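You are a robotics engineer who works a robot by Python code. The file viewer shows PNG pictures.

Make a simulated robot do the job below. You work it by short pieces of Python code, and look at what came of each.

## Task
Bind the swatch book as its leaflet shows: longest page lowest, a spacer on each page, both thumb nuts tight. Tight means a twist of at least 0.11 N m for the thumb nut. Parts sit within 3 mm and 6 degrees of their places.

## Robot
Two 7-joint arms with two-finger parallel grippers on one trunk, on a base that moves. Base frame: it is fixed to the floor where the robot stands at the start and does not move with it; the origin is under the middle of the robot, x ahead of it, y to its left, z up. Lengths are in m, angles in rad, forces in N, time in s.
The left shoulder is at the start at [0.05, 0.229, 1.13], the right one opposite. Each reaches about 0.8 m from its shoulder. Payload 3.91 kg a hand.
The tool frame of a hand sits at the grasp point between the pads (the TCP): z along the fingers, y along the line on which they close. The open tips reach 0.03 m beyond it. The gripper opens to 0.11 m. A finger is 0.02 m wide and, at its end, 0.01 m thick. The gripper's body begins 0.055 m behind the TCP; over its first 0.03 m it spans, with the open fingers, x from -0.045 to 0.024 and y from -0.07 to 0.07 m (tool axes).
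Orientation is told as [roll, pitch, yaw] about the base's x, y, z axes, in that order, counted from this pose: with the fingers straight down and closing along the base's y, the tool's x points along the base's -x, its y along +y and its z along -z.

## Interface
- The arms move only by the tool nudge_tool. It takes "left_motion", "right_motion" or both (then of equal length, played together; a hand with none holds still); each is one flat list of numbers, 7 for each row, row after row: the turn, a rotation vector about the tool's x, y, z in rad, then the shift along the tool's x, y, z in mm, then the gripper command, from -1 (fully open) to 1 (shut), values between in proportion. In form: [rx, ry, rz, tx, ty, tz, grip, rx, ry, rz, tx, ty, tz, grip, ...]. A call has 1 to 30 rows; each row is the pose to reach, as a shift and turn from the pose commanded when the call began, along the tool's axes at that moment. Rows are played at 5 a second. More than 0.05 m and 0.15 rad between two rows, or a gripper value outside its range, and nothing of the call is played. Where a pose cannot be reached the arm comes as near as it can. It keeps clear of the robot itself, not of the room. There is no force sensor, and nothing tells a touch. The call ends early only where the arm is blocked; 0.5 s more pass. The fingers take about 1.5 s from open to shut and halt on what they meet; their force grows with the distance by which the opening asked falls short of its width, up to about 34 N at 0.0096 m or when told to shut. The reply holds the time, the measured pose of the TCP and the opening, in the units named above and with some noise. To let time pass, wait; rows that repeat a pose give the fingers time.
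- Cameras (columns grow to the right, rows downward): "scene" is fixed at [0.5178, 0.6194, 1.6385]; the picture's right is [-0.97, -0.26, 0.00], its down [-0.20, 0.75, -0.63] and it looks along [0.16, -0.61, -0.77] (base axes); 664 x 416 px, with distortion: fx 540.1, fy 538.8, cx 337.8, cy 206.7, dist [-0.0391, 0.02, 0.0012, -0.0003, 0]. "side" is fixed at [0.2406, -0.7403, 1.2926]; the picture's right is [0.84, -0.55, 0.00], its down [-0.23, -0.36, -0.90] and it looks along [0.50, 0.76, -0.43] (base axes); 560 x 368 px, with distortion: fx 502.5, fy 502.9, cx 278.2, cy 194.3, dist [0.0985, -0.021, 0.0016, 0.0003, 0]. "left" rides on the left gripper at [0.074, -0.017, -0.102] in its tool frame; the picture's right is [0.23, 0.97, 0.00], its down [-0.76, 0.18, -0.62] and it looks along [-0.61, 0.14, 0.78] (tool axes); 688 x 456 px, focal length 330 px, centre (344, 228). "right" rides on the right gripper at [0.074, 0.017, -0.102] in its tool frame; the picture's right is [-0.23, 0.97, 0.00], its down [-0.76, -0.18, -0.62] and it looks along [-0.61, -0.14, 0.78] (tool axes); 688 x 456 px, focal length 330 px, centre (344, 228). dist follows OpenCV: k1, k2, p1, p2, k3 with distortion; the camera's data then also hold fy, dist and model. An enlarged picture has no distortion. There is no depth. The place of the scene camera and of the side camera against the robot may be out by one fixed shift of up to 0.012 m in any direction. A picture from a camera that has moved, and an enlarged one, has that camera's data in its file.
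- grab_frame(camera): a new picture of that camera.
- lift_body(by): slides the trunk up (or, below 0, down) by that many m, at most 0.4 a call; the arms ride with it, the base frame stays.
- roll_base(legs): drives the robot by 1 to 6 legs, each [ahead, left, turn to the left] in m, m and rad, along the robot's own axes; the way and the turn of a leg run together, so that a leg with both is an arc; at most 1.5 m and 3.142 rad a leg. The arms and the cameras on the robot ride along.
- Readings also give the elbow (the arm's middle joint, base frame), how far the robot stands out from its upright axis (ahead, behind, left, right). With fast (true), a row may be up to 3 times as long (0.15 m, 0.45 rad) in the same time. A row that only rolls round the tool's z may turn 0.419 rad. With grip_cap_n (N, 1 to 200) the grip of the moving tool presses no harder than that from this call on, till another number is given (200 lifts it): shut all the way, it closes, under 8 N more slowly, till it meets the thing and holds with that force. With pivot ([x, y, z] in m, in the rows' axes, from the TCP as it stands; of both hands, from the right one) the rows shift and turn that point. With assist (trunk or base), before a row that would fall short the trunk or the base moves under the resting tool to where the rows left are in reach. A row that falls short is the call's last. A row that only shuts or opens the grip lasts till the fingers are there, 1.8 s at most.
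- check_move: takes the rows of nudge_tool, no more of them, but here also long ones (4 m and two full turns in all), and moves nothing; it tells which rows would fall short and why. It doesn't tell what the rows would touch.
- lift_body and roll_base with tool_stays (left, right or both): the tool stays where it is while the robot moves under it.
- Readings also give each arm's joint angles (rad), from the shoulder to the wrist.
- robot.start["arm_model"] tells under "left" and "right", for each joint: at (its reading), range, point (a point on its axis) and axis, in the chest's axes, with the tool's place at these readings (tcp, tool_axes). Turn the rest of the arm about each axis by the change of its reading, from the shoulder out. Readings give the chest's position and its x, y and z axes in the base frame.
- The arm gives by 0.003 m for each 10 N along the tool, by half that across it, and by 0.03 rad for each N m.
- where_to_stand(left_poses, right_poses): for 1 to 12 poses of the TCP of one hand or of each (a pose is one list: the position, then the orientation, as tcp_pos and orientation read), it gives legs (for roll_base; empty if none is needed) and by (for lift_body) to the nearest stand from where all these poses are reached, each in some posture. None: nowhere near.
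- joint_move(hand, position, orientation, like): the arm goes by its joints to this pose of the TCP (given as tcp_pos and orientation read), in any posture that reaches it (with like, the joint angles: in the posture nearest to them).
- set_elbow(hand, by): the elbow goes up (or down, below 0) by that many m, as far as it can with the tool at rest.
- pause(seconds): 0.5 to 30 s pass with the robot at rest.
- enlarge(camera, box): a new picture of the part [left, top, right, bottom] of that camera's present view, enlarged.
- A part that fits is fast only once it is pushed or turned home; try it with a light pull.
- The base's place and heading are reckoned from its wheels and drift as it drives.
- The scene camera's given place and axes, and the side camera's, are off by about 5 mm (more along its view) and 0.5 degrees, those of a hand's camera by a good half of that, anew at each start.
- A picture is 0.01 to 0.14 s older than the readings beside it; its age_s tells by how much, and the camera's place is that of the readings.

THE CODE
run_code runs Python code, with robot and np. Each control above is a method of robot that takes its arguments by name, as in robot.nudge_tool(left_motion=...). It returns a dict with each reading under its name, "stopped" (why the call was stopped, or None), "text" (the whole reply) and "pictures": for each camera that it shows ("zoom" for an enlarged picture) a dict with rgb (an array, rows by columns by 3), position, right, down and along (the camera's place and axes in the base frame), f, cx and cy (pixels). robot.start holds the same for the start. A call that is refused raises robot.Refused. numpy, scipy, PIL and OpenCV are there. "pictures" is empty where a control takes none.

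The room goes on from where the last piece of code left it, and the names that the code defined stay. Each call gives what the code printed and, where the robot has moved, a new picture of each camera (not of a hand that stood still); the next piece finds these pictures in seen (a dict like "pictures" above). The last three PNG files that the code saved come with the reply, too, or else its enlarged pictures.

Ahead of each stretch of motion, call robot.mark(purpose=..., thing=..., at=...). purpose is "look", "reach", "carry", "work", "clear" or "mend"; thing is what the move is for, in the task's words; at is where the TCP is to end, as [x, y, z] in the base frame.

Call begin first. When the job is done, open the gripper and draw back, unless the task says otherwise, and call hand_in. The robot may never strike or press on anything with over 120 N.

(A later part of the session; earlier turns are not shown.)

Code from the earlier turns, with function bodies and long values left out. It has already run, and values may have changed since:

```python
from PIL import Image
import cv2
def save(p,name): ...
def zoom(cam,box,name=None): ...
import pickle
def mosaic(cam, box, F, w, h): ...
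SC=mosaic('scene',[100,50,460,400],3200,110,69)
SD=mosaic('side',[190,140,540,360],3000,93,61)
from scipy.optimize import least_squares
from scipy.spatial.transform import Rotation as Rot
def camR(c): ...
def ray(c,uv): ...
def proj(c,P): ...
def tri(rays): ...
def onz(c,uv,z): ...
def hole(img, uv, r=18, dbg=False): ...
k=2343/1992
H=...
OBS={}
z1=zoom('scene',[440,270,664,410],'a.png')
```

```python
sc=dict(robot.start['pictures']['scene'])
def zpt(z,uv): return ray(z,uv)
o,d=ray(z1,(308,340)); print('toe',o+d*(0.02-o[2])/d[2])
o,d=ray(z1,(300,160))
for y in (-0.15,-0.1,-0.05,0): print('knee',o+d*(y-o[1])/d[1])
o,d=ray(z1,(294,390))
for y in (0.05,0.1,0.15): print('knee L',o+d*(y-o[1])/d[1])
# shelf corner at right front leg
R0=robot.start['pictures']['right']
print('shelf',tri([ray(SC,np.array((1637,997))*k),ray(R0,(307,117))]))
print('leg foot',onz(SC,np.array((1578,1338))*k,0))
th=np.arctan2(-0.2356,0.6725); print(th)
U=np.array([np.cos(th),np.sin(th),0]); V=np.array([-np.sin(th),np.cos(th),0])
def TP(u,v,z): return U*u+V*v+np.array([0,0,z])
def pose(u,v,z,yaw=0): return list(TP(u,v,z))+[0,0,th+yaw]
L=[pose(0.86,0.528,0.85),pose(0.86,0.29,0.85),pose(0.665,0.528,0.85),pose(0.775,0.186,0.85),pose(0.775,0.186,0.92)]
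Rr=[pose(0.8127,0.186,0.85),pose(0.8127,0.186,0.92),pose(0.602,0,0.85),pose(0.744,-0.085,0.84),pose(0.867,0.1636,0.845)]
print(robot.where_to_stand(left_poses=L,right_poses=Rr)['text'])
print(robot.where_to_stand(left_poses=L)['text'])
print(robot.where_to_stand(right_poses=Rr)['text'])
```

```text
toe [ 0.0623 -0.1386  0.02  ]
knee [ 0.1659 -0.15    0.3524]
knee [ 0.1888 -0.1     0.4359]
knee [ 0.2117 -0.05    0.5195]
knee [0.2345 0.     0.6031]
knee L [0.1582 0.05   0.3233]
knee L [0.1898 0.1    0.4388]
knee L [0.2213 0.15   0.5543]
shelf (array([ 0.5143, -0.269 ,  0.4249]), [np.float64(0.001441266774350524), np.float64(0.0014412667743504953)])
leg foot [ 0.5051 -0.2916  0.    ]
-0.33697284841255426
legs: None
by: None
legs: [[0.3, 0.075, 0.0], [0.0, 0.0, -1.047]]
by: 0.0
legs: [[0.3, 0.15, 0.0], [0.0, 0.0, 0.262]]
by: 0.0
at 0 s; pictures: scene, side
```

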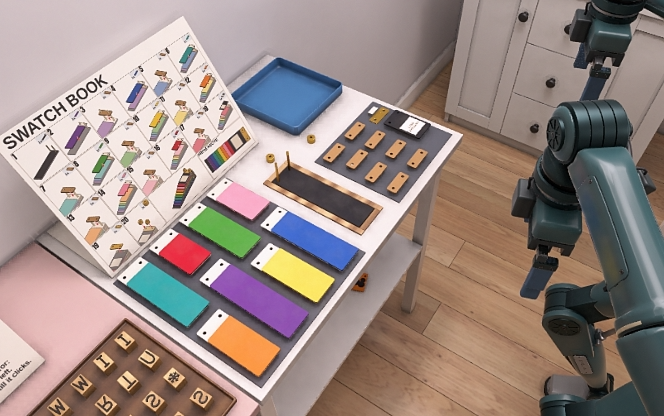

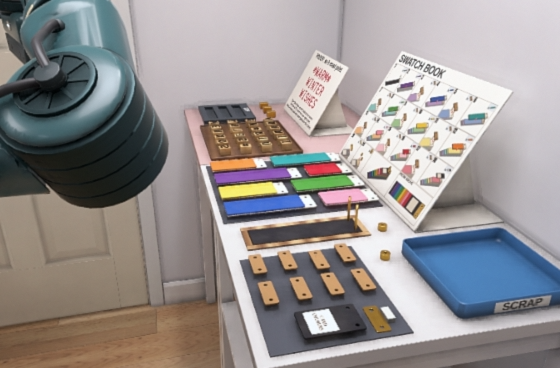

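```python
AM=robot.start['arm_model']
def fk(hand,q,full=False):
    m=AM[hand]; Rm=np.eye(3); t=np.zeros(3); pts=[]; axs=[]
    for i in range(7):
        a=np.array(m['axis'][i]); a=a/np.linalg.norm(a); p=np.array(m['point'][i])
        pts.append(Rm@p+t); axs.append(Rm@a)
        Ri=Rot.from_rotvec(a*(q[i]-m['at'][i])).as_matrix()
        t=Rm@(p-Ri@p)+t; Rm=Rm@Ri
    P=Rm@np.array(m['tcp'])+t; Rt=Rm@np.array(m['tool_axes']).T
    return (P,Rt,np.array(pts),np.array(axs)) if full else (P,Rt)
R00=np.diag([-1.,1,-1])
def oriR(o): return Rot.from_euler('xyz',o).as_matrix()@R00
def Rori(Rm): return Rot.from_matrix(Rm@R00).as_euler('xyz')
def ik(hand,P,Rt,q0,w=0.02):
    rg=np.array(AM[hand]['range']); q0=np.clip(q0,rg[:,0]+1e-3,rg[:,1]-1e-3)
    def f(q):
        p,r=fk(hand,q); return np.r_[(p-P)*10,Rot.from_matrix(r@Rt.T).as_rotvec()*2,w*(q-q0)]
    s=least_squares(f,q0,bounds=(rg[:,0],rg[:,1])); p,r=fk(hand,s.x)
    return s.x,np.linalg.norm(p-P),np.min(np.minimum(s.x-rg[:,0],rg[:,1]-s.x))
items={'teal':(0.85,0.528,0.85),'pink':(0.85,0.293,0.85),'orange':(0.66,0.528,0.85),'pagepl':(0.775,0.186,0.85),'pagehov':(0.775,0.186,0.92),'post':(0.813,0.186,0.90),'s8':(0.602,0,0.85),'s4':(0.602,0.09,0.90),'brass':(0.744,-0.085,0.843),'nut1':(0.867,0.164,0.845)}
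for hand,ru,rv,hd in [('right',0.31,0.49,0),('right',0.31,0.45,0),('left',0.31,0.03,0),('left',0.31,0.0,0)]:
    print(hand,ru,rv,hd)
    Rb=Rot.from_euler('z',hd).as_matrix()
    for n,(u,v,z) in items.items():
        P=Rb.T@np.array([u-ru,v-rv,z-1.1306]); q,e,mg=ik(hand,P,Rb.T@R00,np.array(AM[hand]['at']))
        el=Rb@fk(hand,q,True)[2][3]+[ru,rv,1.1306]
        print('  ',n.ljust(8),q.round(2),round(e*1000,1),round(mg,2),el.round(2))
```

```text
right 0.31 0.49 0
   teal     [ 1.39 -0.04 -1.57  0.91 -1.72  1.46 -2.18] 0.1 0.36 [0.66 0.29 1.07]
   pink     [ 1.34  0.6  -1.49  1.36 -1.75  1.48 -2.38] 0.0 0.53 [0.62 0.1  1.07]
   orange   [ 1.3   0.17 -1.59  1.79 -1.85  1.57 -1.52] 0.0 0.44 [0.66 0.23 1.05]
   pagepl   [ 1.26  1.01 -1.44  1.71 -1.75  1.46 -2.44] 0.0 0.55 [0.53 0.01 1.08]
   pagehov  [ 1.36  1.03 -1.36  1.75 -1.67  1.62 -2.43] 0.0 0.39 [0.53 0.01 1.1 ]
   post     [ 1.36  0.92 -1.4   1.56 -1.7   1.57 -2.51] 0.0 0.43 [0.56 0.03 1.09]
   s8       [ 1.29  1.76 -1.64  1.98 -1.66  1.24 -2.9 ] 0.0 0.1 [ 0.32 -0.05  1.14]
   s4       [ 1.35  1.7  -1.52  2.25 -1.65  1.42 -2.59] 0.0 0.26 [ 0.34 -0.05  1.14]
   brass    [ 1.67  1.33 -2.02  1.36 -1.58  1.2  -3.  ] 14.1 0.0 [ 0.45 -0.04  1.13]
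   nut1     [ 1.32  0.78 -1.46  1.21 -1.71  1.45 -2.71] 0.0 0.29 [0.59 0.06 1.07]
right 0.31 0.45 0
   teal     [ 1.4  -0.2  -1.59  0.72 -1.7   1.45 -2.22] 0.1 0.2 [0.66 0.3  1.08]
   pink     [ 1.35  0.51 -1.5   1.34 -1.75  1.48 -2.31] 0.0 0.52 [0.63 0.09 1.07]
   orange   [ 1.31  0.04 -1.61  1.67 -1.83  1.55 -1.51] 0.0 0.44 [0.66 0.23 1.05]
   pagepl   [ 1.27  0.93 -1.45  1.73 -1.77  1.48 -2.34] 0.0 0.53 [ 0.55 -0.01  1.07]
   pagehov  [ 1.37  0.94 -1.37  1.77 -1.68  1.63 -2.33] 0.0 0.38 [ 0.55 -0.02  1.09]
   post     [ 1.37  0.85 -1.41  1.59 -1.7   1.58 -2.41] 0.0 0.43 [0.58 0.   1.09]
   s8       [ 1.27  1.73 -1.62  2.09 -1.71  1.25 -2.76] 0.0 0.25 [ 0.33 -0.09  1.14]
   s4       [ 1.33  1.62 -1.49  2.33 -1.68  1.44 -2.43] 0.0 0.19 [ 0.36 -0.09  1.13]
   brass    [ 1.53  1.33 -1.83  1.42 -1.58  1.26 -3.  ] 6.2 0.0 [ 0.45 -0.08  1.12]
   nut1     [ 1.33  0.72 -1.47  1.24 -1.73  1.45 -2.62] 0.0 0.39 [0.6  0.03 1.07]
left 0.31 0.03 0
   teal     [ 1.46  0.99 -1.7   1.06 -1.57  1.31 -3.  ] 10.6 0.0 [0.54 0.51 1.11]
   pink     [ 1.48  0.73 -1.72  1.36 -1.59  1.35 -2.5 ] 0.0 0.5 [0.6  0.45 1.11]
   orange   [ 1.53  1.59 -1.82  1.79 -1.63  1.29 -2.93] 0.0 0.07 [0.37 0.57 1.13]
   pagepl   [ 1.48  0.66 -1.74  1.71 -1.67  1.36 -2.07] 0.0 0.65 [0.62 0.43 1.1 ]
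   pagehov  [ 1.6   0.68 -1.67  1.75 -1.57  1.49 -2.07] 0.0 0.52 [0.61 0.44 1.14]
   post     [ 1.56  0.6  -1.69  1.57 -1.58  1.45 -2.18] 0.0 0.56 [0.63 0.42 1.13]
   s8       [ 1.42  0.17 -1.75  1.99 -1.79  1.45 -1.29] 0.0 0.52 [0.66 0.29 1.08]
   s4       [ 1.53  0.49 -1.68  2.25 -1.69  1.49 -1.37] 0.0 0.26 [0.64 0.39 1.12]
   brass    [ 1.46 -0.13 -1.75  1.21 -1.62  1.37 -1.78] 0.0 0.27 [0.66 0.2  1.09]
   nut1     [ 1.47  0.41 -1.72  1.21 -1.59  1.36 -2.33] 0.0 0.65 [0.65 0.36 1.1 ]
left 0.31 0.0 0
   teal     [ 1.49  1.02 -1.76  1.04 -1.57  1.27 -3.  ] 16.9 0.0 [0.54 0.48 1.11]
   pink     [ 1.48  0.78 -1.72  1.34 -1.59  1.35 -2.57] 0.0 0.43 [0.59 0.43 1.11]
   orange   [ 1.45  1.59 -1.74  1.71 -1.62  1.28 -3.  ] 1.8 0.0 [0.37 0.54 1.13]
   pagepl   [ 1.48  0.74 -1.74  1.73 -1.67  1.36 -2.14] 0.0 0.65 [0.6  0.42 1.11]
   pagehov  [ 1.6   0.76 -1.67  1.77 -1.57  1.49 -2.13] 0.0 0.52 [0.6  0.43 1.14]
   post     [ 1.56  0.68 -1.69  1.58 -1.58  1.45 -2.23] 0.0 0.56 [0.61 0.41 1.13]
   s8       [ 1.41  0.27 -1.74  2.07 -1.81  1.46 -1.31] 0.0 0.44 [0.66 0.29 1.08]
   s4       [ 1.52  0.6  -1.69  2.31 -1.69  1.49 -1.42] 0.0 0.2 [0.63 0.39 1.12]
   brass    [ 1.46 -0.03 -1.75  1.33 -1.64  1.37 -1.77] 0.0 0.37 [0.67 0.2  1.09]
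   nut1     [ 1.47  0.48 -1.72  1.24 -1.59  1.36 -2.37] 0.0 0.63 [0.64 0.35 1.1 ]
at 0 s; pictures: none, as the robot has not moved
```

```python
def uvz(P): return np.array([P@U,P@V,P[2]])
print('cabinet',onz(SC,np.array((1760,370))*k,0))
zs=zoom('scene',[130,0,240,69]); zd=zoom('side',[440,60,533,121])
save(zs,'a.png'); save(zd,'b.png')
scn=dict(sc); sdn=dict(robot.start['pictures']['side'])
print('leaflet top R',uvz(tri([ray(scn,(184,16)),ray(sdn,(510,92))])[0]))
print('leaflet bot R',uvz(tri([ray(SC,np.array((812,480))*k),ray(SD,(1336,543))])[0]))
print('leaflet bot L',uvz(onz(SC,np.array((68,1163))*k,0.811)))
for ru,rv,hd in [(0.21,0.117,-0.7),(0.22,0.11,-0.6)]:
    Rb=Rot.from_euler('z',hd).as_matrix(); print(ru,rv,hd)
    for n,(u,v,z) in items.items():
        P=Rb.T@np.array([u-ru,v-rv,z-1.1306]); q0=np.array(AM['left']['at']); q0[6]=1
        q,e,mg=ik('left',P,Rb.T@Rot.from_euler('z',np.pi).as_matrix()@R00,q0)
        el=Rb@fk('left',q,True)[2][3]+[ru,rv,1.1306]
        print('  ',n.ljust(8),q.round(2),round(e*1000,1),round(mg,2),el.round(2))
    print('right hand',Rb@[0.326,-0.133,0]+[ru,rv,0],'elbow',Rb@[0.303,-0.4,0]+[ru,rv,0],'left hand',Rb@[0.38,0.17,0]+[ru,rv,0])
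def rect(c,z,u0,u1,v0,v1,res=0.0003):
    us=np.arange(u1,u0,-res); vs=np.arange(v1,v0,-res)
    P=us[:,None,None]*U+vs[None,:,None]*V+np.array([0,0,z])
    m=proj(c,P).astype(np.float32)
    return cv2.remap(c['rgb'],m[...,0],m[...,1],cv2.INTER_CUBIC)
im=rect(SC,0.824,0.54,0.94,-0.14,0.58,0.0004); Image.fromarray(im).save('top.png')
```

```text
cabinet [ 0.5147 -1.2863  0.    ]
leaflet top R [1.0714 0.1329 1.0703]
leaflet bot R [0.921  0.138  0.8118]
leaflet bot L [0.9071 0.5593 0.811 ]
0.21 0.117 -0.7
   teal     [ 1.59  1.77 -1.91  1.14 -1.44  1.28  0.05] 0.0 0.66 [0.56 0.52 1.12]
   pink     [ 1.52  1.51 -1.81  1.55 -1.57  1.29  0.74] 0.0 0.72 [0.62 0.47 1.12]
   orange   [ 1.57  2.4  -1.87  1.9  -1.67  1.29  0.21] 0.0 0.17 [0.37 0.57 1.13]
   pagepl   [ 1.51  1.4  -1.79  1.86 -1.66  1.3   1.18] 0.0 0.65 [0.65 0.44 1.12]
   pagehov  [ 1.63  1.44 -1.7   1.9  -1.59  1.5   1.17] 0.0 0.51 [0.64 0.45 1.13]
   post     [ 1.59  1.37 -1.73  1.73 -1.59  1.44  1.06] 0.0 0.57 [0.65 0.44 1.13]
   s8       [ 1.41  0.82 -1.7   2.08 -1.79  1.41  1.99] 0.0 0.44 [0.7  0.28 1.09]
   s4       [ 1.54  1.15 -1.7   2.36 -1.69  1.47  1.91] 0.0 0.16 [0.68 0.38 1.12]
   brass    [ 1.46  0.58 -1.72  1.36 -1.62  1.35  1.49] 0.0 0.66 [0.7  0.21 1.1 ]
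   nut1     [ 1.48  1.18 -1.75  1.41 -1.56  1.3   0.94] 0.0 0.7 [0.68 0.39 1.11]
right hand [ 0.3737 -0.1947  0.    ] elbow [ 0.1841 -0.3841  0.    ] left hand [0.6102 0.0022 0.    ]
0.22 0.11 -0.6
   teal     [ 1.54  1.65 -1.87  1.15 -1.43  1.27  0.08] 0.0 0.7 [0.56 0.53 1.12]
   pink     [ 1.51  1.38 -1.78  1.53 -1.57  1.3   0.75] 0.0 0.71 [0.62 0.47 1.12]
   orange   [ 1.56  2.28 -1.87  1.92 -1.67  1.29  0.25] 0.0 0.29 [0.38 0.58 1.13]
   pagepl   [ 1.5   1.26 -1.77  1.83 -1.66  1.31  1.18] 0.0 0.68 [0.65 0.45 1.12]
   pagehov  [ 1.62  1.3  -1.7   1.87 -1.58  1.49  1.18] 0.0 0.51 [0.64 0.45 1.13]
   post     [ 1.58  1.23 -1.71  1.7  -1.58  1.44  1.07] 0.0 0.57 [0.65 0.44 1.13]
   s8       [ 1.41  0.69 -1.7   2.03 -1.78  1.42  1.97] 0.0 0.48 [0.7  0.28 1.09]
   s4       [ 1.53  1.02 -1.69  2.32 -1.69  1.47  1.91] 0.0 0.2 [0.68 0.38 1.12]
   brass    [ 1.46  0.44 -1.72  1.29 -1.61  1.36  1.46] 0.0 0.65 [0.69 0.2  1.1 ]
   nut1     [ 1.47  1.04 -1.74  1.37 -1.57  1.32  0.94] 0.0 0.69 [0.68 0.39 1.11]
right hand [ 0.414  -0.1838  0.    ] elbow [ 0.2442 -0.3912  0.    ] left hand [0.6296 0.0357 0.    ]
at 0 s; pictures: a.png, b.png, top.png
```

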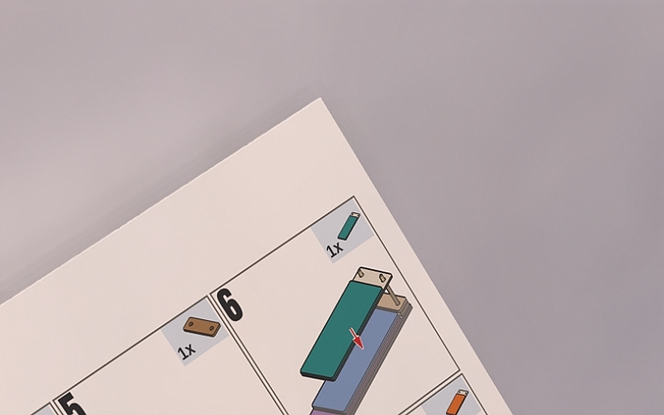

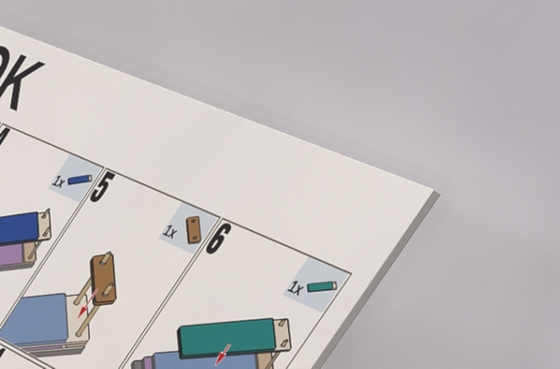

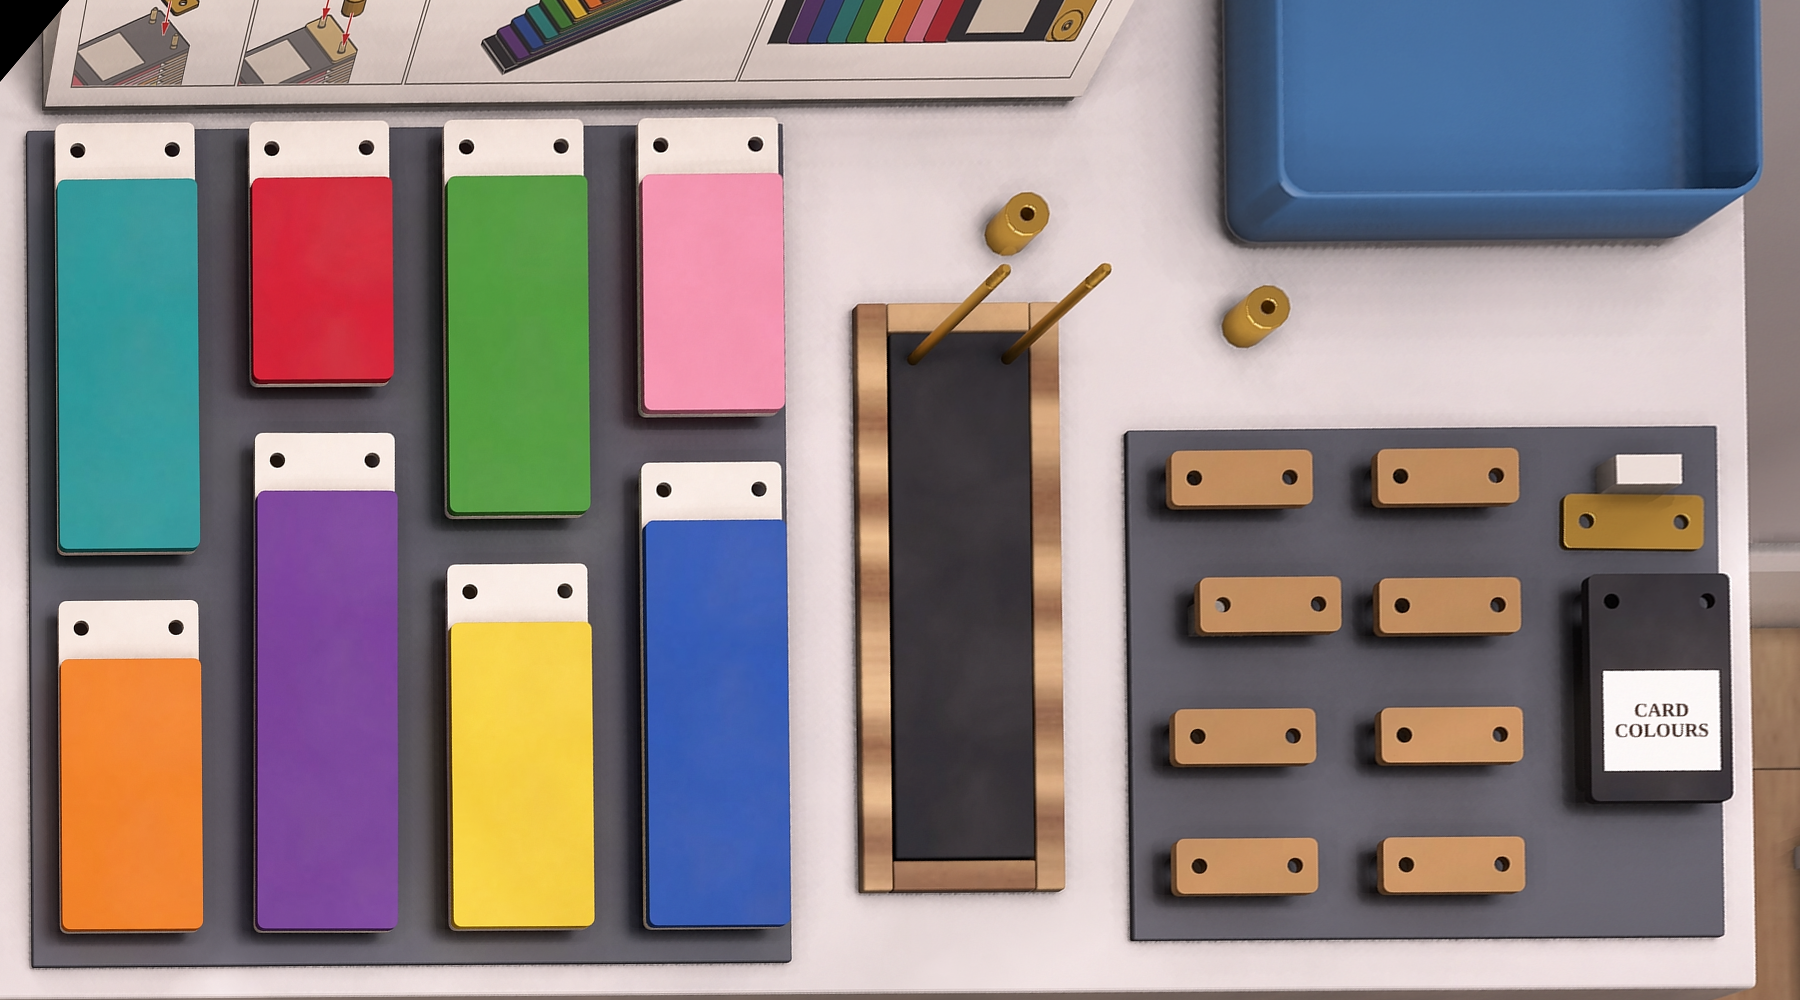

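```python
hd=th-0.65; d=TP(0.215,0.115,0)[:2]
c,s=np.cos(-hd/2),np.sin(-hd/2); leg=np.array([[c,-s],[s,c]])@d/(np.sin(hd/2)/(hd/2))
endL=Rot.from_euler('z',hd).apply([0.3804,0.1698,1.0723])+[d[0],d[1],0]
print(leg,hd,endL)
robot.mark(purpose='reach',thing='purple page',at=[float(x) for x in endL])
r=robot.roll_base(legs=[[float(leg[0]),float(leg[1]),float(hd)]])
print(r['text'])
```

```text
[0.2026 0.1533] -0.9869728484125543 [ 0.5923 -0.1863  1.0723]
clock: 3.1
left_tcp_pos: [0.5945, -0.1849, 1.0699]
left_orientation: [0.0, -0.001, -0.969]
left_width: 0.1101
left_joint angles: [1.871, 0.813, -1.478, 2.011, -1.248, 1.759, -1.902]
left_elbow: [0.7521, 0.0637, 1.1994]
right_tcp_pos: [0.3148, -0.3111, 1.1224]
right_orientation: [0.002, 0.001, -0.971]
right_width: 0.1101
right_joint angles: [1.721, 0.644, -1.07, 2.073, -1.148, 2.011, -1.585]
right_elbow: [0.08, -0.4417, 1.1795]
trunk travel left (down, up): [-0.35, 0.153]
robot x, y, heading: [0.2398, 0.0334, -0.967]
stands out: [0.426, 0.295, 0.502, 0.47]
chest position: [0.2389, 0.035, 1.1296]
chest axes: [[0.5648, -0.8252, -0.0002], [0.8252, 0.5648, -0.0001], [0.0002, -0.0001, 1.0]]
at 3 s; pictures: scene, right, left, side
```

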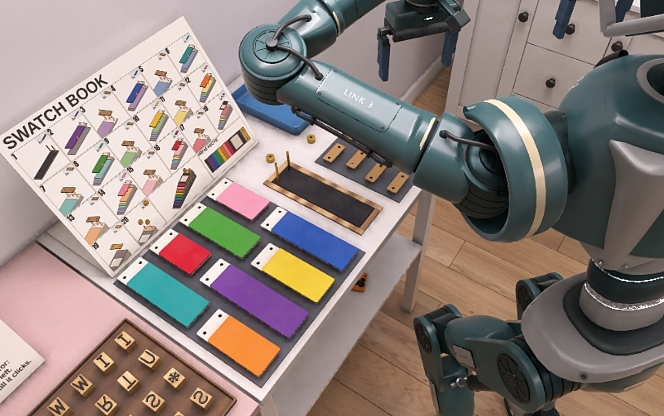

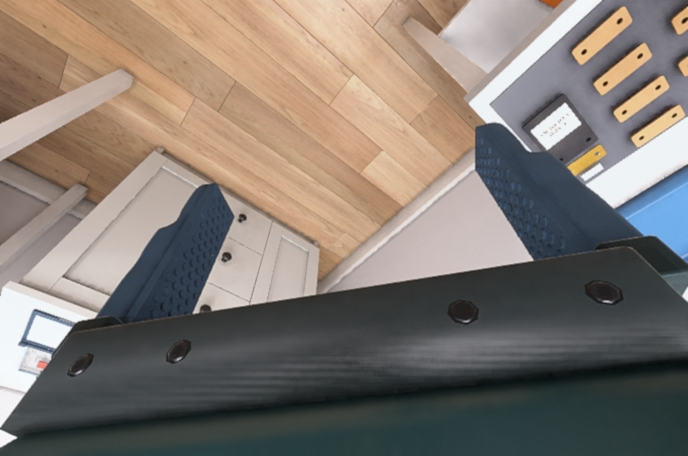

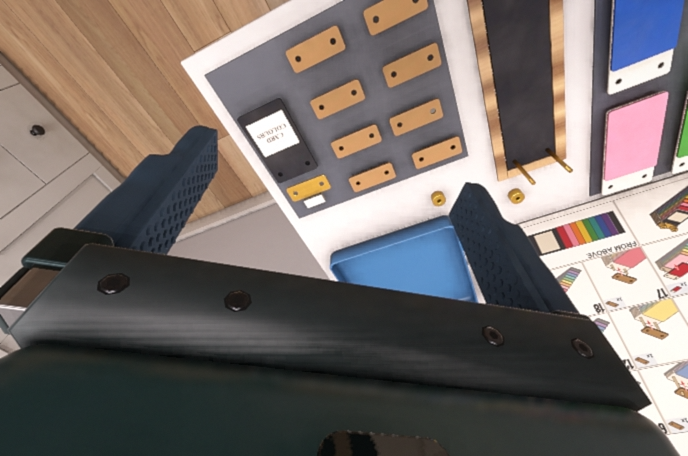

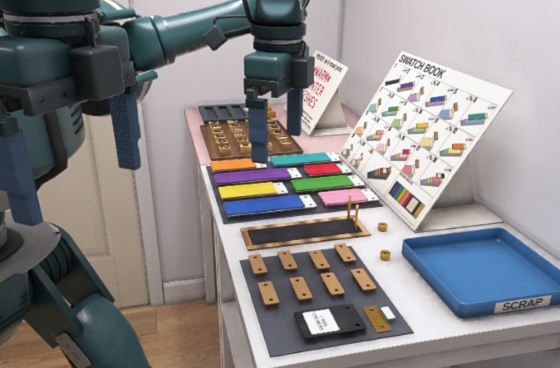

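```python
for i in range(6):
    r=robot.grab_frame(camera='left'); p=r['pictures']['left']
    print([kk for kk in r.keys()] if i==0 else '', r.get('left_tcp_pos'),r.get('left_orientation'),p['position'],p['along'],p['right'])
r=robot.enlarge(camera='left',box=[490,130,605,206]); print(r.keys(),r['text']); p=r['pictures']['zoom']; print({a:b for a,b in p.items() if a!='rgb'},p['rgb'].shape); save(p,'a.png')
r=robot.enlarge(camera='left',box=[270,140,385,216]); p=r['pictures']['zoom']; print({a:b for a,b in p.items() if a!='rgb'}); save(p,'b.png')
r=robot.check_move(left_motion=[0,0,0,0,0,0,-1]); print(r)
```

```text
['stopped', 'text', 'taken', 'pictures'] None None [ 0.5399 -0.1349  1.1743] [ 0.4603 -0.4195 -0.7824] [ 0.6736  0.7392 -0.0001]
 None None [ 0.5399 -0.1349  1.1743] [ 0.4603 -0.4195 -0.7824] [ 0.6736  0.7392 -0.0001]
 None None [ 0.5399 -0.1349  1.1743] [ 0.4603 -0.4195 -0.7824] [ 0.6736  0.7392 -0.0001]
 None None [ 0.5399 -0.1349  1.1743] [ 0.4603 -0.4195 -0.7824] [ 0.6736  0.7392 -0.0001]
 None None [ 0.5399 -0.1349  1.1743] [ 0.4603 -0.4195 -0.7824] [ 0.6736  0.7392 -0.0001]
 None None [ 0.5399 -0.1349  1.1743] [ 0.4603 -0.4195 -0.7824] [ 0.6736  0.7392 -0.0001]
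dict_keys(['stopped', 'text', '5.98 times; it has an f, cx and cy of its own', 'pictures']) 5.98 times; it has an f, cx and cy of its own
{'position': array([ 0.5399, -0.1349,  1.1743]), 'right': array([ 0.6736,  0.7392, -0.0001]), 'down': array([ 0.5784, -0.5269,  0.6227]), 'along': array([ 0.4603, -0.4195, -0.7824]), 'f': 1971.3, 'cx': -873.5, 'cy': 587.0, 'age_s': 0.107} (456, 688, 3)
{'position': array([ 0.5399, -0.1349,  1.1743]), 'right': array([ 0.6736,  0.7392, -0.0001]), 'down': array([ 0.5784, -0.5269,  0.6227]), 'along': array([ 0.4603, -0.4195, -0.7824]), 'f': 1971.3, 'cx': 442.7, 'cy': 527.1, 'age_s': 0.107}
{'stopped': None, 'text': 'every row is in reach', 'every row is in reach': '', 'pictures': {}}
at 3 s; pictures: scene, side, a.png, b.png
```

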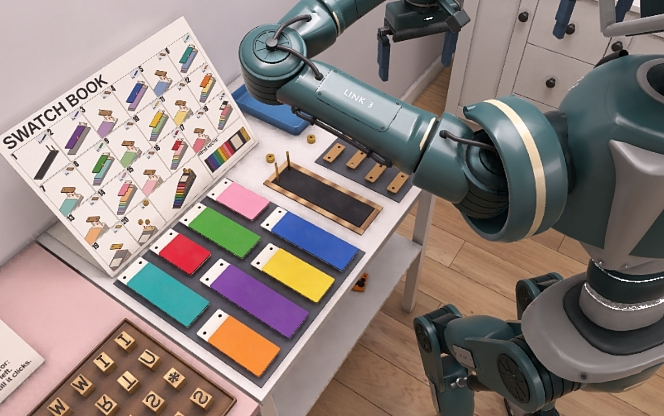

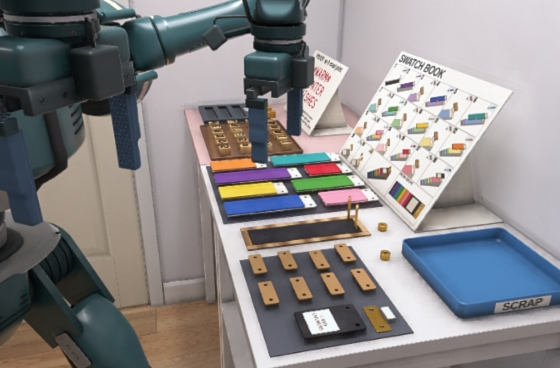

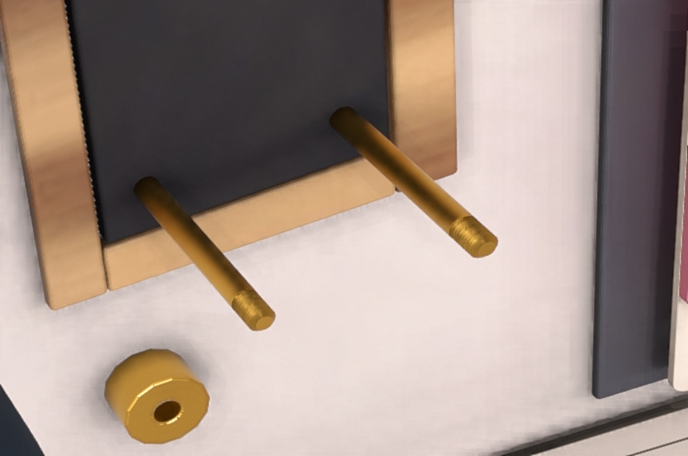

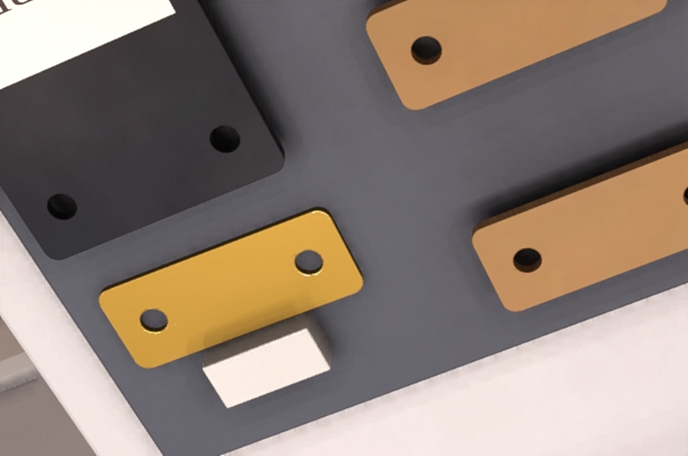

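```python
for i in range(4):
    r=robot.pause(seconds=0.5)
    p=robot.grab_frame(camera='left')['pictures']['left']
    P,Rt=fk('left',r['left_joint angles']); Rc=np.array(r['chest axes']).T
    print(r['clock'],r['left_tcp_pos'],r['left_orientation'],r['left_width'],'|',p['position'],p['along'],p['right'],'|',Rc@P+r['chest position'],r['chest position'],r['left_joint angles'])
```

```text
3.6 [0.5945, -0.1849, 1.0699] [0.0, -0.001, -0.969] 0.1101 | [ 0.5399 -0.135   1.1744] [ 0.4602 -0.4197 -0.7824] [ 0.6737  0.739  -0.0001] | [ 0.5936 -0.1836  1.071 ] [0.2389, 0.035, 1.1296] [1.871, 0.813, -1.478, 2.011, -1.248, 1.759, -1.902]
4.1 [0.5946, -0.1849, 1.0699] [0.0, -0.001, -0.969] 0.1101 | [ 0.54   -0.135   1.1744] [ 0.4602 -0.4196 -0.7824] [ 0.6737  0.7391 -0.0001] | [ 0.5935 -0.1836  1.071 ] [0.2389, 0.035, 1.1296] [1.871, 0.813, -1.478, 2.011, -1.248, 1.759, -1.902]
4.6 [0.5945, -0.1849, 1.07] [0.0, -0.001, -0.969] 0.1101 | [ 0.54   -0.135   1.1744] [ 0.4602 -0.4197 -0.7824] [ 0.6737  0.7391 -0.0001] | [ 0.5935 -0.1836  1.071 ] [0.2389, 0.035, 1.1296] [1.871, 0.813, -1.478, 2.011, -1.248, 1.759, -1.902]
5.1 [0.5945, -0.185, 1.0699] [0.0, -0.001, -0.969] 0.1101 | [ 0.5399 -0.135   1.1744] [ 0.4602 -0.4197 -0.7824] [ 0.6737  0.739  -0.0001] | [ 0.5935 -0.1836  1.071 ] [0.2389, 0.035, 1.1296] [1.871, 0.813, -1.478, 2.011, -1.248, 1.759, -1.902]
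at 5 s; pictures: scene, side
```

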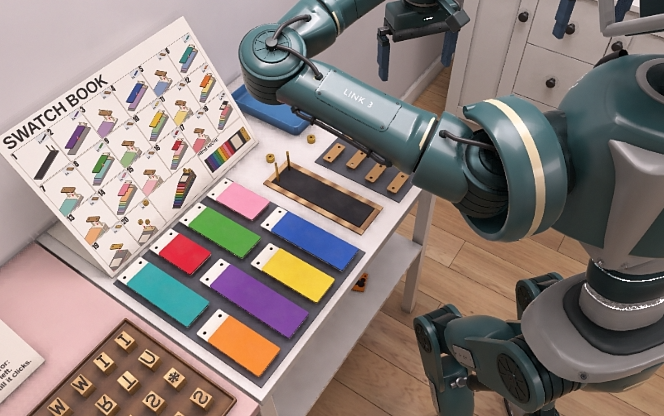

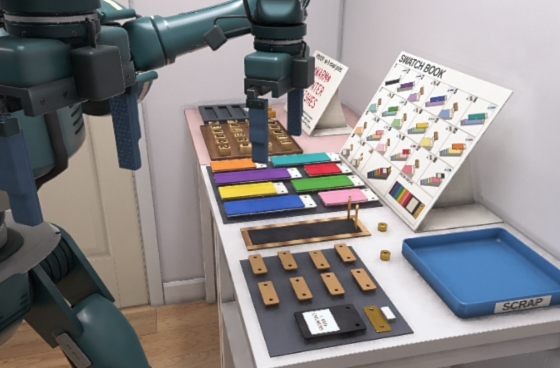

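```python
from scipy.ndimage import map_coordinates, gaussian_filter
def sample(c,P):
    m=proj(c,P); img=c['rgb']
    ok=(m[...,0]>1)&(m[...,0]<img.shape[1]-2)&(m[...,1]>1)&(m[...,1]<img.shape[0]-2)
    sh=m.shape[:-1]; mm=m.reshape(-1,sh[-1],2).astype(np.float32)
    out=cv2.remap(img.astype(np.float32) if img.size<3e6 else c.setdefault('f32',img.astype(np.float32)),mm[...,0],mm[...,1],cv2.INTER_LINEAR).reshape(*sh,3)
    return out,ok
def circ(c,P0,rad=0.0031,search=0.004,ax=None,span=0.0011,dbg=None):
    """rim of a hole near P0 in the plane through P0; returns pixel of the centre, radius, rms, inlier share"""
    e1,e2=(U,V) if ax is None else ax
    P=np.array(P0,float); an=np.linspace(0,2*np.pi,72,endpoint=False); D=np.cos(an)[:,None]*e1+np.sin(an)[:,None]*e2
    if search>0:
        res=0.0001; n=int((search+rad+0.002)/res); g=np.arange(-n,n+1)*res
        im,ok=sample(c,P+g[:,None,None]*e1+g[None,:,None]*e2)
        m=int((rad+0.0016)/res); gg=np.arange(-m,m+1)*res; rr=np.hypot(gg[:,None],gg[None,:])
        ko=((rr>rad+0.0004)&(rr<rad+0.0014)).astype(np.float32); ko/=ko.sum(); ki=((rr<rad-0.0003)&(rr>rad-0.0013)).astype(np.float32); ki/=ki.sum()
        F=lambda a,kk: cv2.filter2D(a,-1,kk)
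        mo=F(im,ko); vo=np.maximum((F(im*im,ko)-mo*mo).sum(2),0); di=(F(im*im,ki)-2*mo*F(im,ki)+mo*mo).sum(2)
        sc_=np.sqrt(np.maximum(di,0))/(np.sqrt(vo)+6)
        sc_[np.hypot(g[:,None],g[None,:])>search]=0; sc_[~ok]=0
        i,j=np.unravel_index(sc_.argmax(),sc_.shape); P=P+g[i]*e1+g[j]*e2
    for it in range(3):
        rs=np.arange(rad+span,rad-span*0.8,-0.00002)
        im,ok=sample(c,P+D[:,None,:]*rs[None,:,None])
        if not ok.all(): return None
        im=gaussian_filter(im,(0.6,1.5,0),mode=('wrap','nearest','nearest'))
        no=int(0.0004/0.00002)
        d=np.linalg.norm(im-im[:,:no].mean(1)[:,None],axis=2)
        pts=[]; w=[]
        for a in range(len(an)):
            lev=np.percentile(d[a,len(rs)//2:],60)
            if lev<10: continue
            j=np.argmax(d[a]>lev/2)
            if j==0: continue
            t=(lev/2-d[a,j-1])/(d[a,j]-d[a,j-1]); r_=rs[j-1]+t*(rs[j]-rs[j-1])
            pts.append([r_*np.cos(an[a]),r_*np.sin(an[a])])
        if len(pts)<24: return None
        pts=np.array(pts)*1000
        s=least_squares(lambda x:np.hypot(*(pts-x[:2]).T)-x[2],[0,0,rad*1000],loss='cauchy',f_scale=0.06)
        P=P+(s.x[0]*e1+s.x[1]*e2)/1000; rad=float(np.clip(s.x[2]/1000,rad-0.0004,rad+0.0004))
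    inl=np.abs(s.fun)<0.15
    return dict(uv=proj(c,P),P=P,r=s.x[2],rms=float(np.sqrt(np.mean(s.fun[inl]**2))) if inl.any() else 9,inl=inl.sum()/72)
PT={n:tri([ray(SC,a),ray(SD,b)])[0] for n,(a,b) in OBS.items()}
VIEWS={'SC':dict(cam=SC,obs={}),'SD':dict(cam=SD,obs={})}
for n,(a,b) in OBS.items():
    out=[]
    for vn,c,uv in (('SC',SC,a),('SD',SD,b)):
        h=circ(c,onz(c,uv,PT[n][2]),rad=0.0031 if 'nut' not in n else 0.0027,search=0,span=0.0016)
        if h and h['inl']>0.4: VIEWS[vn]['obs'][n]=h['uv']
        else: VIEWS[vn]['obs'][n]=uv
        out.append((round(h['r'],2),round(h['rms'],3),round(h['inl'],2),(h['uv']-uv).round(1)) if h else None)
    print(n,out)
L0=mosaic('left',[230,0,688,230],1900,115,76); save(L0,'L0.png'); print(L0['rgb'].shape)
```

```text
pinkL [(np.float64(2.99), 0.023, np.float64(1.0), array([ 0.1, -0.1])), (np.float64(3.01), 0.036, np.float64(1.0), array([-0.1, -0. ]))]
pinkR [(np.float64(3.0), 0.028, np.float64(1.0), array([ 0.1, -0.1])), (np.float64(3.0), 0.04, np.float64(1.0), array([-0.2, -0.1]))]
greenL [(np.float64(3.01), 0.026, np.float64(1.0), array([ 0., -0.])), (np.float64(3.02), 0.061, np.float64(1.0), array([-0.4, -0.3]))]
greenR [(np.float64(3.0), 0.021, np.float64(1.0), array([ 0. , -0.1])), (np.float64(3.01), 0.051, np.float64(1.0), array([ 0.1, -0. ]))]
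redL [(np.float64(2.99), 0.024, np.float64(1.0), array([-0. , -0.1])), (np.float64(3.03), 0.071, np.float64(0.96), array([-0.2,  0. ]))]
redR [(np.float64(3.02), 0.034, np.float64(1.0), array([-0.1, -0.1])), (np.float64(3.02), 0.06, np.float64(0.99), array([ 0. , -0.1]))]
tealL [(np.float64(2.99), 0.028, np.float64(1.0), array([-0.2, -0.1])), (np.float64(3.05), 0.063, np.float64(0.89), array([-0.1, -0.4]))]
tealR [(np.float64(2.99), 0.028, np.float64(1.0), array([ 0. , -0.1])), (np.float64(3.08), 0.079, np.float64(0.82), array([-0.2, -0. ]))]
blueL [(np.float64(3.0), 0.031, np.float64(1.0), array([-0.1, -0.1])), (np.float64(3.0), 0.049, np.float64(1.0), array([-0. ,  0.1]))]
blueR [(np.float64(3.01), 0.022, np.float64(1.0), array([0., 0.])), (np.float64(2.97), 0.035, np.float64(1.0), array([-0.2, -0. ]))]
yellowL [(np.float64(3.01), 0.029, np.float64(1.0), array([ 0., -0.])), (np.float64(2.99), 0.041, np.float64(1.0), array([-0.2, -0.1]))]
yellowR [(np.float64(3.01), 0.023, np.float64(1.0), array([-0.1, -0.2])), (np.float64(2.99), 0.041, np.float64(1.0), array([-0.1, -0.2]))]
purpleL [(np.float64(3.01), 0.016, np.float64(1.0), array([-0.1, -0. ])), (np.float64(3.04), 0.072, np.float64(0.99), array([0.1, 0. ]))]
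purpleR [(np.float64(3.02), 0.034, np.float64(1.0), array([-0.1, -0. ])), (np.float64(3.01), 0.071, np.float64(0.96), array([-0., -0.]))]
orangeL [(np.float64(3.01), 0.032, np.float64(1.0), array([-0.,  0.])), (np.float64(3.02), 0.058, np.float64(0.92), array([-0.1,  0.1]))]
orangeR [(np.float64(3.01), 0.031, np.float64(1.0), array([-0. , -0.1])), (np.float64(3.02), 0.072, np.float64(0.99), array([ 0., -0.]))]
s1L [(np.float64(3.03), 0.026, np.float64(1.0), array([ 0. , -0.1])), (np.float64(3.01), 0.029, np.float64(0.88), array([0., 0.]))]
s1R [(np.float64(3.04), 0.027, np.float64(1.0), array([-0.1,  0. ])), (np.float64(2.99), 0.027, np.float64(1.0), array([-0. , -0.1]))]
s2L [(np.float64(3.08), 0.034, np.float64(0.99), array([-0. ,  1.6])), (np.float64(2.97), 0.036, np.float64(0.94), array([-0.1,  0.3]))]
s2R [(np.float64(3.04), 0.024, np.float64(1.0), array([-0.1,  0.1])), (np.float64(2.96), 0.034, np.float64(1.0), array([ 0. , -0.1]))]
s3L [(np.float64(3.04), 0.029, np.float64(1.0), array([0. , 0.1])), (np.float64(3.0), 0.037, np.float64(0.9), array([0. , 0.3]))]
s3R [(np.float64(3.04), 0.026, np.float64(1.0), array([-0.1,  0.2])), (np.float64(2.98), 0.023, np.float64(1.0), array([0.1, 0.1]))]
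s4L [(np.float64(3.04), 0.023, np.float64(1.0), array([0. , 0.1])), (np.float64(3.02), 0.038, np.float64(0.86), array([-0.2,  0.1]))]
s4R [(np.float64(3.04), 0.028, np.float64(1.0), array([-0. ,  0.2])), (np.float64(2.98), 0.026, np.float64(1.0), array([-0.1, -0.2]))]
s5L [(np.float64(3.01), 0.031, np.float64(1.0), array([0.1, 0. ])), (np.float64(3.0), 0.03, np.float64(1.0), array([-0.1,  0.1]))]
s5R [(np.float64(3.04), 0.028, np.float64(1.0), array([-0.1, -0. ])), (np.float64(2.98), 0.024, np.float64(1.0), array([-0., -0.]))]
s6L [(np.float64(3.02), 0.034, np.float64(1.0), array([-0. , -0.2])), (np.float64(2.99), 0.022, np.float64(1.0), array([-0.1,  0. ]))]
s6R [(np.float64(3.03), 0.025, np.float64(1.0), array([-0., -0.])), (np.float64(2.97), 0.027, np.float64(1.0), array([-0.2, -0.1]))]
s7L [(np.float64(3.03), 0.023, np.float64(1.0), array([-0., -0.])), (np.float64(2.99), 0.014, np.float64(1.0), array([0. , 0.1]))]
s7R [(np.float64(3.03), 0.03, np.float64(1.0), array([-0. ,  0.1])), (np.float64(2.98), 0.024, np.float64(1.0), array([-0. , -0.1]))]
s8L [(np.float64(3.03), 0.03, np.float64(1.0), array([-0.1, -0. ])), (np.float64(3.0), 0.023, np.float64(1.0), array([-0.1,  0.1]))]
s8R [(np.float64(3.04), 0.025, np.float64(1.0), array([-0.2,  0.2])), (np.float64(2.99), 0.019, np.float64(1.0), array([ 0. , -0.1]))]
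coverL [(np.float64(3.01), 0.039, np.float64(1.0), array([ 0., -0.])), (np.float64(3.07), 0.05, np.float64(0.97), array([-0.1,  1.4]))]
coverR [(np.float64(3.05), 0.048, np.float64(0.92), array([-0.3,  0.9])), (np.float64(3.0), 0.023, np.float64(1.0), array([-0. , -0.1]))]
brassL [(np.float64(3.0), 0.06, np.float64(0.86), array([-0. ,  0.7])), (np.float64(3.0), 0.031, np.float64(0.81), array([-0.2,  0.7]))]
brassR [(np.float64(3.01), 0.062, np.float64(0.88), array([0.2, 0.5])), (np.float64(2.99), 0.037, np.float64(0.82), array([-0.1,  0.5]))]
nut1 [(np.float64(2.8), 0.037, np.float64(0.76), array([0.4, 0.8])), (np.float64(2.71), 0.045, np.float64(0.75), array([-0.1,  0.5]))]
nut2 [(np.float64(2.83), 0.045, np.float64(0.75), array([0.2, 0.6])), (np.float64(2.74), 0.04, np.float64(0.71), array([-0.6,  0.5]))]
(1558, 2642, 3)
at 5 s; pictures: none, as the robot has not moved
```

```python
def withpose(c,Rm,pos):
    o=dict(c); o.pop('f32',None); o['right'],o['down'],o['along']=Rm[0],Rm[1],Rm[2]; o['position']=np.array(pos); return o
def corr(c,x):  # x: rotvec (camera axes), shift (camera axes)
    Rm=camR(c); return withpose(c,Rot.from_rotvec(x[:3]).as_matrix().T@Rm,np.array(c['position'])+Rm.T@x[3:6])
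# find holes in L0, first with a coarse search
def findall(c,names,search=0.004,off=np.zeros(3),verbose=False):
    ob={}
    for n in names:
        uv=proj(c,PT[n]+off); Hh,Ww=c['rgb'].shape[:2]
        if not(20<uv[0]<Ww-20 and 20<uv[1]<Hh-20): continue
        h=circ(c,PT[n]+off,rad=0.003 if 'nut' not in n else 0.0027,search=search)
        good=h is not None and h['inl']>0.65 and abs(h['r']-(3.0 if 'nut' not in n else 2.7))<0.25
        if verbose: print(n,None if h is None else ((h['P']-PT[n])*1000).round(1),good)
        if good: ob[n]=h['uv']
    return ob
ob=findall(L0,PT.keys(),search=0.016,verbose=True)
```

```text
pinkL [-14.1   1.7   0. ] True
pinkR [-13.2   2.8   0. ] True
greenR [-15.    0.7   0. ] True
blueL [-11.2  -1.8   0. ] True
blueR [-10.3  -0.7   0. ] True
s1L [-6.2  4.1  0. ] True
s1R [-5.2  5.2  0. ] True
s2L [-5.   3.5  0. ] True
s2R [-3.9  4.3  0. ] True
s3L [-3.9  1.5  0. ] True
s3R [-3.   2.6  0. ] True
s4R [-1.8  1.3  0. ] True
s5L [-4.3  6.5  0. ] True
s5R [-3.3  7.6  0. ] True
s6L [-3.1  5.2  0. ] True
s6R [-2.2  6.3  0. ] True
s7L [-1.9  3.9  0. ] True
s7R [-1.   5.1  0. ] True
s8L [-0.7  2.6  0. ] True
s8R [0.2 3.8 0. ] True
coverL [-1.3  7.7  0. ] True
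coverR [-0.1  9.1  0. ] True
brassL [-2.   8.6  0. ] True
brassR [-1.   9.6  0. ] True
nut1 [-10.3   5.1   0. ] True
nut2 [-7.2  6.9  0. ] True
at 5 s; pictures: none, as the robot has not moved
```

```python
VIEWS['L0']=dict(cam=L0,obs=ob,hand=True)
PAIRS=sorted({n[:-1] for n in PT if n[-1] in 'LR'})
PAGES=['purple','blue','teal','green','yellow','orange','pink','red']
HE=np.zeros(6)
def BA(verbose=True,sig_t=0.0007,sig_r=0.0015,use=None):
    global HE,U,V,th
    vn=[v for v in VIEWS if use is None or v in use]; pn=list(PT)
    x0=np.r_[HE,np.concatenate([VIEWS[v].get('x',np.zeros(6)) for v in vn]),np.concatenate([PT[n] for n in pn])]
    idx={n:i for i,n in enumerate(pn)}
    pre=[]
    for v in vn:
        w=VIEWS[v]; ns=[n for n in w['obs'] if n in idx]; c=w['cam']
        pre.append((camR(c),np.array(c['position']),c['f'],np.array([c['cx'],c['cy']]),np.array([idx[n] for n in ns],int),np.array([w['obs'][n] for n in ns]).reshape(-1,2),np.array([3. if ('nut' in n or 'brass' in n or 'post' in n) else 1. for n in ns])))
    def f(x,split=False):
        he=x[:6]; X=x[6+6*len(vn):].reshape(-1,3); res=[]; per={}
        for i,v in enumerate(vn):
            xv=x[6+6*i:12+6*i]; Rm,pos,ff,cc,ii,uv,sg=pre[i]
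            R2=Rot.from_rotvec(xv[:3]).as_matrix().T@Rm; p2=pos+Rm.T@xv[3:]
            q=(X[ii]-p2)@R2.T; e=(cc+ff*q[:,:2]/q[:,2:]-uv); per[v]=e
            sp=np.maximum(0.15,0.00003*ff/q[:,2])*sg
            res.append((e/sp[:,None]).ravel())
            if VIEWS[v].get('hand'): res.append(np.r_[(xv[:3]-he[:3])/sig_r,(xv[3:]-he[3:])/sig_t])
            else: res.append(np.r_[xv[:3]/0.1,xv[3:]/0.1])
        res.append(np.r_[he[:3]/0.005,he[3:]/0.003])
        res.append(np.array([(np.linalg.norm(X[idx[p+'L']]-X[idx[p+'R']])-0.038)/0.00004 for p in PAIRS]))
        zs=np.array([X[idx[p+s],2] for p in PAGES for s in 'LR']); res.append((zs-zs.mean())/0.00005)
        zs=np.array([X[idx['s%d'%p+s],2] for p in range(1,9) for s in 'LR']); res.append((zs-zs.mean())/0.00005)
        return per if split else np.concatenate(res)
    s=least_squares(f,x0,x_scale='jac'); x=s.x; HE=x[:6]
    for i,v in enumerate(vn): VIEWS[v]['x']=x[6+6*i:12+6*i]; VIEWS[v]['c']=corr(VIEWS[v]['cam'],VIEWS[v]['x'])
    for n,P in zip(pn,x[6+6*len(vn):].reshape(-1,3)): PT[n]=P
    dv=np.mean([PT[p+'L']-PT[p+'R'] for p in PAIRS if p not in('brass','s2')],0); th=np.arctan2(-dv[0],dv[1])
    U=np.array([np.cos(th),np.sin(th),0]); V=np.array([-np.sin(th),np.cos(th),0])
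    if verbose:
        per=f(x,True); print('HE mrad/mm',(HE*1000).round(2),'th',round(th,4))
        for v in vn: print(v,len(per[v]),'rms px',np.sqrt(np.mean(per[v]**2)).round(2),'max',np.abs(per[v]).max().round(2),(VIEWS[v]['x']*1000).round(2),((VIEWS[v]['x']-HE)*1000).round(2) if VIEWS[v].get('hand') else '')
def showmap():
    for p in PAIRS:
        a,b=PT[p+'L'],PT[p+'R']; d=uvz(a-b); print(p.ljust(7),(uvz((a+b)/2)*1000).round(2),'yaw deg',np.degrees(np.arctan2(-d[0],d[1])).round(2),'dist',(np.linalg.norm(d)*1000).round(2),'dz',(d[2]*1000).round(2))
    for n in PT:
        if n[:-1] not in PAIRS: print(n,(uvz(PT[n])*1000).round(2))
BA(); showmap()
```

```text
HE mrad/mm [-3.5   2.52  2.11  0.01  0.01 -0.01] th -0.3225
SC 38 rms px 0.08 max 0.23 [  0.72 -16.23  -0.05   9.69   3.65   9.51] 
SD 38 rms px 0.07 max 0.21 [ -3.9  -12.35 -10.34   2.53   8.77   1.36] 
L0 26 rms px 0.06 max 0.15 [-3.81  2.74  2.3   0.01  0.01 -0.01] [-0.31  0.23  0.19  0.    0.   -0.  ]
blue    [757.28 285.28 814.02] yaw deg 0.02 dist 38.0 dz -0.0
brass   [746.52 -91.24 804.97] yaw deg -0.91 dist 38.0 dz -0.04
cover   [708.92 -90.8  815.03] yaw deg -0.04 dist 37.99 dz -0.06
green   [896.61 363.13 814.08] yaw deg -0.04 dist 37.97 dz 0.0
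orange  [703.17 519.11 814.06] yaw deg 0.05 dist 38.0 dz 0.01
pink    [896.68 285.23 814.03] yaw deg 0.05 dist 37.99 dz 0.0
purple  [770.29 439.94 814.04] yaw deg -0.42 dist 38.0 dz -0.01
red     [896.68 441.19 814.05] yaw deg 0.05 dist 38.0 dz -0.01
s1      [759.85  74.27 815.  ] yaw deg -0.02 dist 38.01 dz 0.01
s2      [708.77  63.52 814.97] yaw deg 0.06 dist 38.0 dz -0.03
s3      [655.88  74.25 814.97] yaw deg 0.02 dist 38.0 dz 0.02
s4      [603.84  74.23 814.98] yaw deg 0.07 dist 38.0 dz -0.01
s5      [759.9   -7.77 814.99] yaw deg 0.04 dist 38.01 dz -0.0
s6      [707.9   -7.77 814.99] yaw deg 0.02 dist 38.01 dz -0.02
s7      [655.88  -7.79 815.01] yaw deg 0.02 dist 38.02 dz -0.02
s8      [603.89  -7.81 815.01] yaw deg 0.04 dist 38.01 dz -0.01
teal    [896.63 519.17 814.03] yaw deg 0.11 dist 38.0 dz 0.01
yellow  [716.73 363.28 814.06] yaw deg 0.04 dist 38.0 dz -0.02
nut1 [868.96 156.43 812.01]
nut2 [830.43  60.59 812.  ]
at 5 s; pictures: none, as the robot has not moved
```

```python
def fixz(cam,box):
    z=zoom(cam,box); return corr(z,VIEWS['SC' if cam=='scene' else 'SD']['x'])
def up(c,name,s=2,crop=None,marks=None):
    im=c['rgb']
    x0,y0=(0,0)
    if crop is not None: x0,y0,x1,y1=[int(t) for t in crop]; im=im[y0:y1,x0:x1]
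    im=cv2.resize(im,None,fx=s,fy=s,interpolation=cv2.INTER_CUBIC)
    if marks is not None:
        for m in marks:
            cv2.circle(im,(int(((m[0]-x0+0.5)*s-0.5)*16),int(((m[1]-y0+0.5)*s-0.5)*16)),24,(255,0,0),-1,cv2.LINE_AA,4)
    Image.fromarray(im).save(name)
FS=fixz('scene',[360,20,470,89]); FD=fixz('side',[225,108,318,169])
up(FS,'a.png'); up(FD,'b.png')
FL1=corr(zoom('left',[130,110,245,186]),VIEWS['L0']['x']); FL2=corr(zoom('left',[425,170,540,246]),VIEWS['L0']['x'])
Image.fromarray(np.vstack([cv2.resize(a['rgb'],None,fx=1.5,fy=1.5) for a in (FL1,FL2)])).save('c.png')
```

```text
at 5 s; pictures: a.png, b.png, c.png
```

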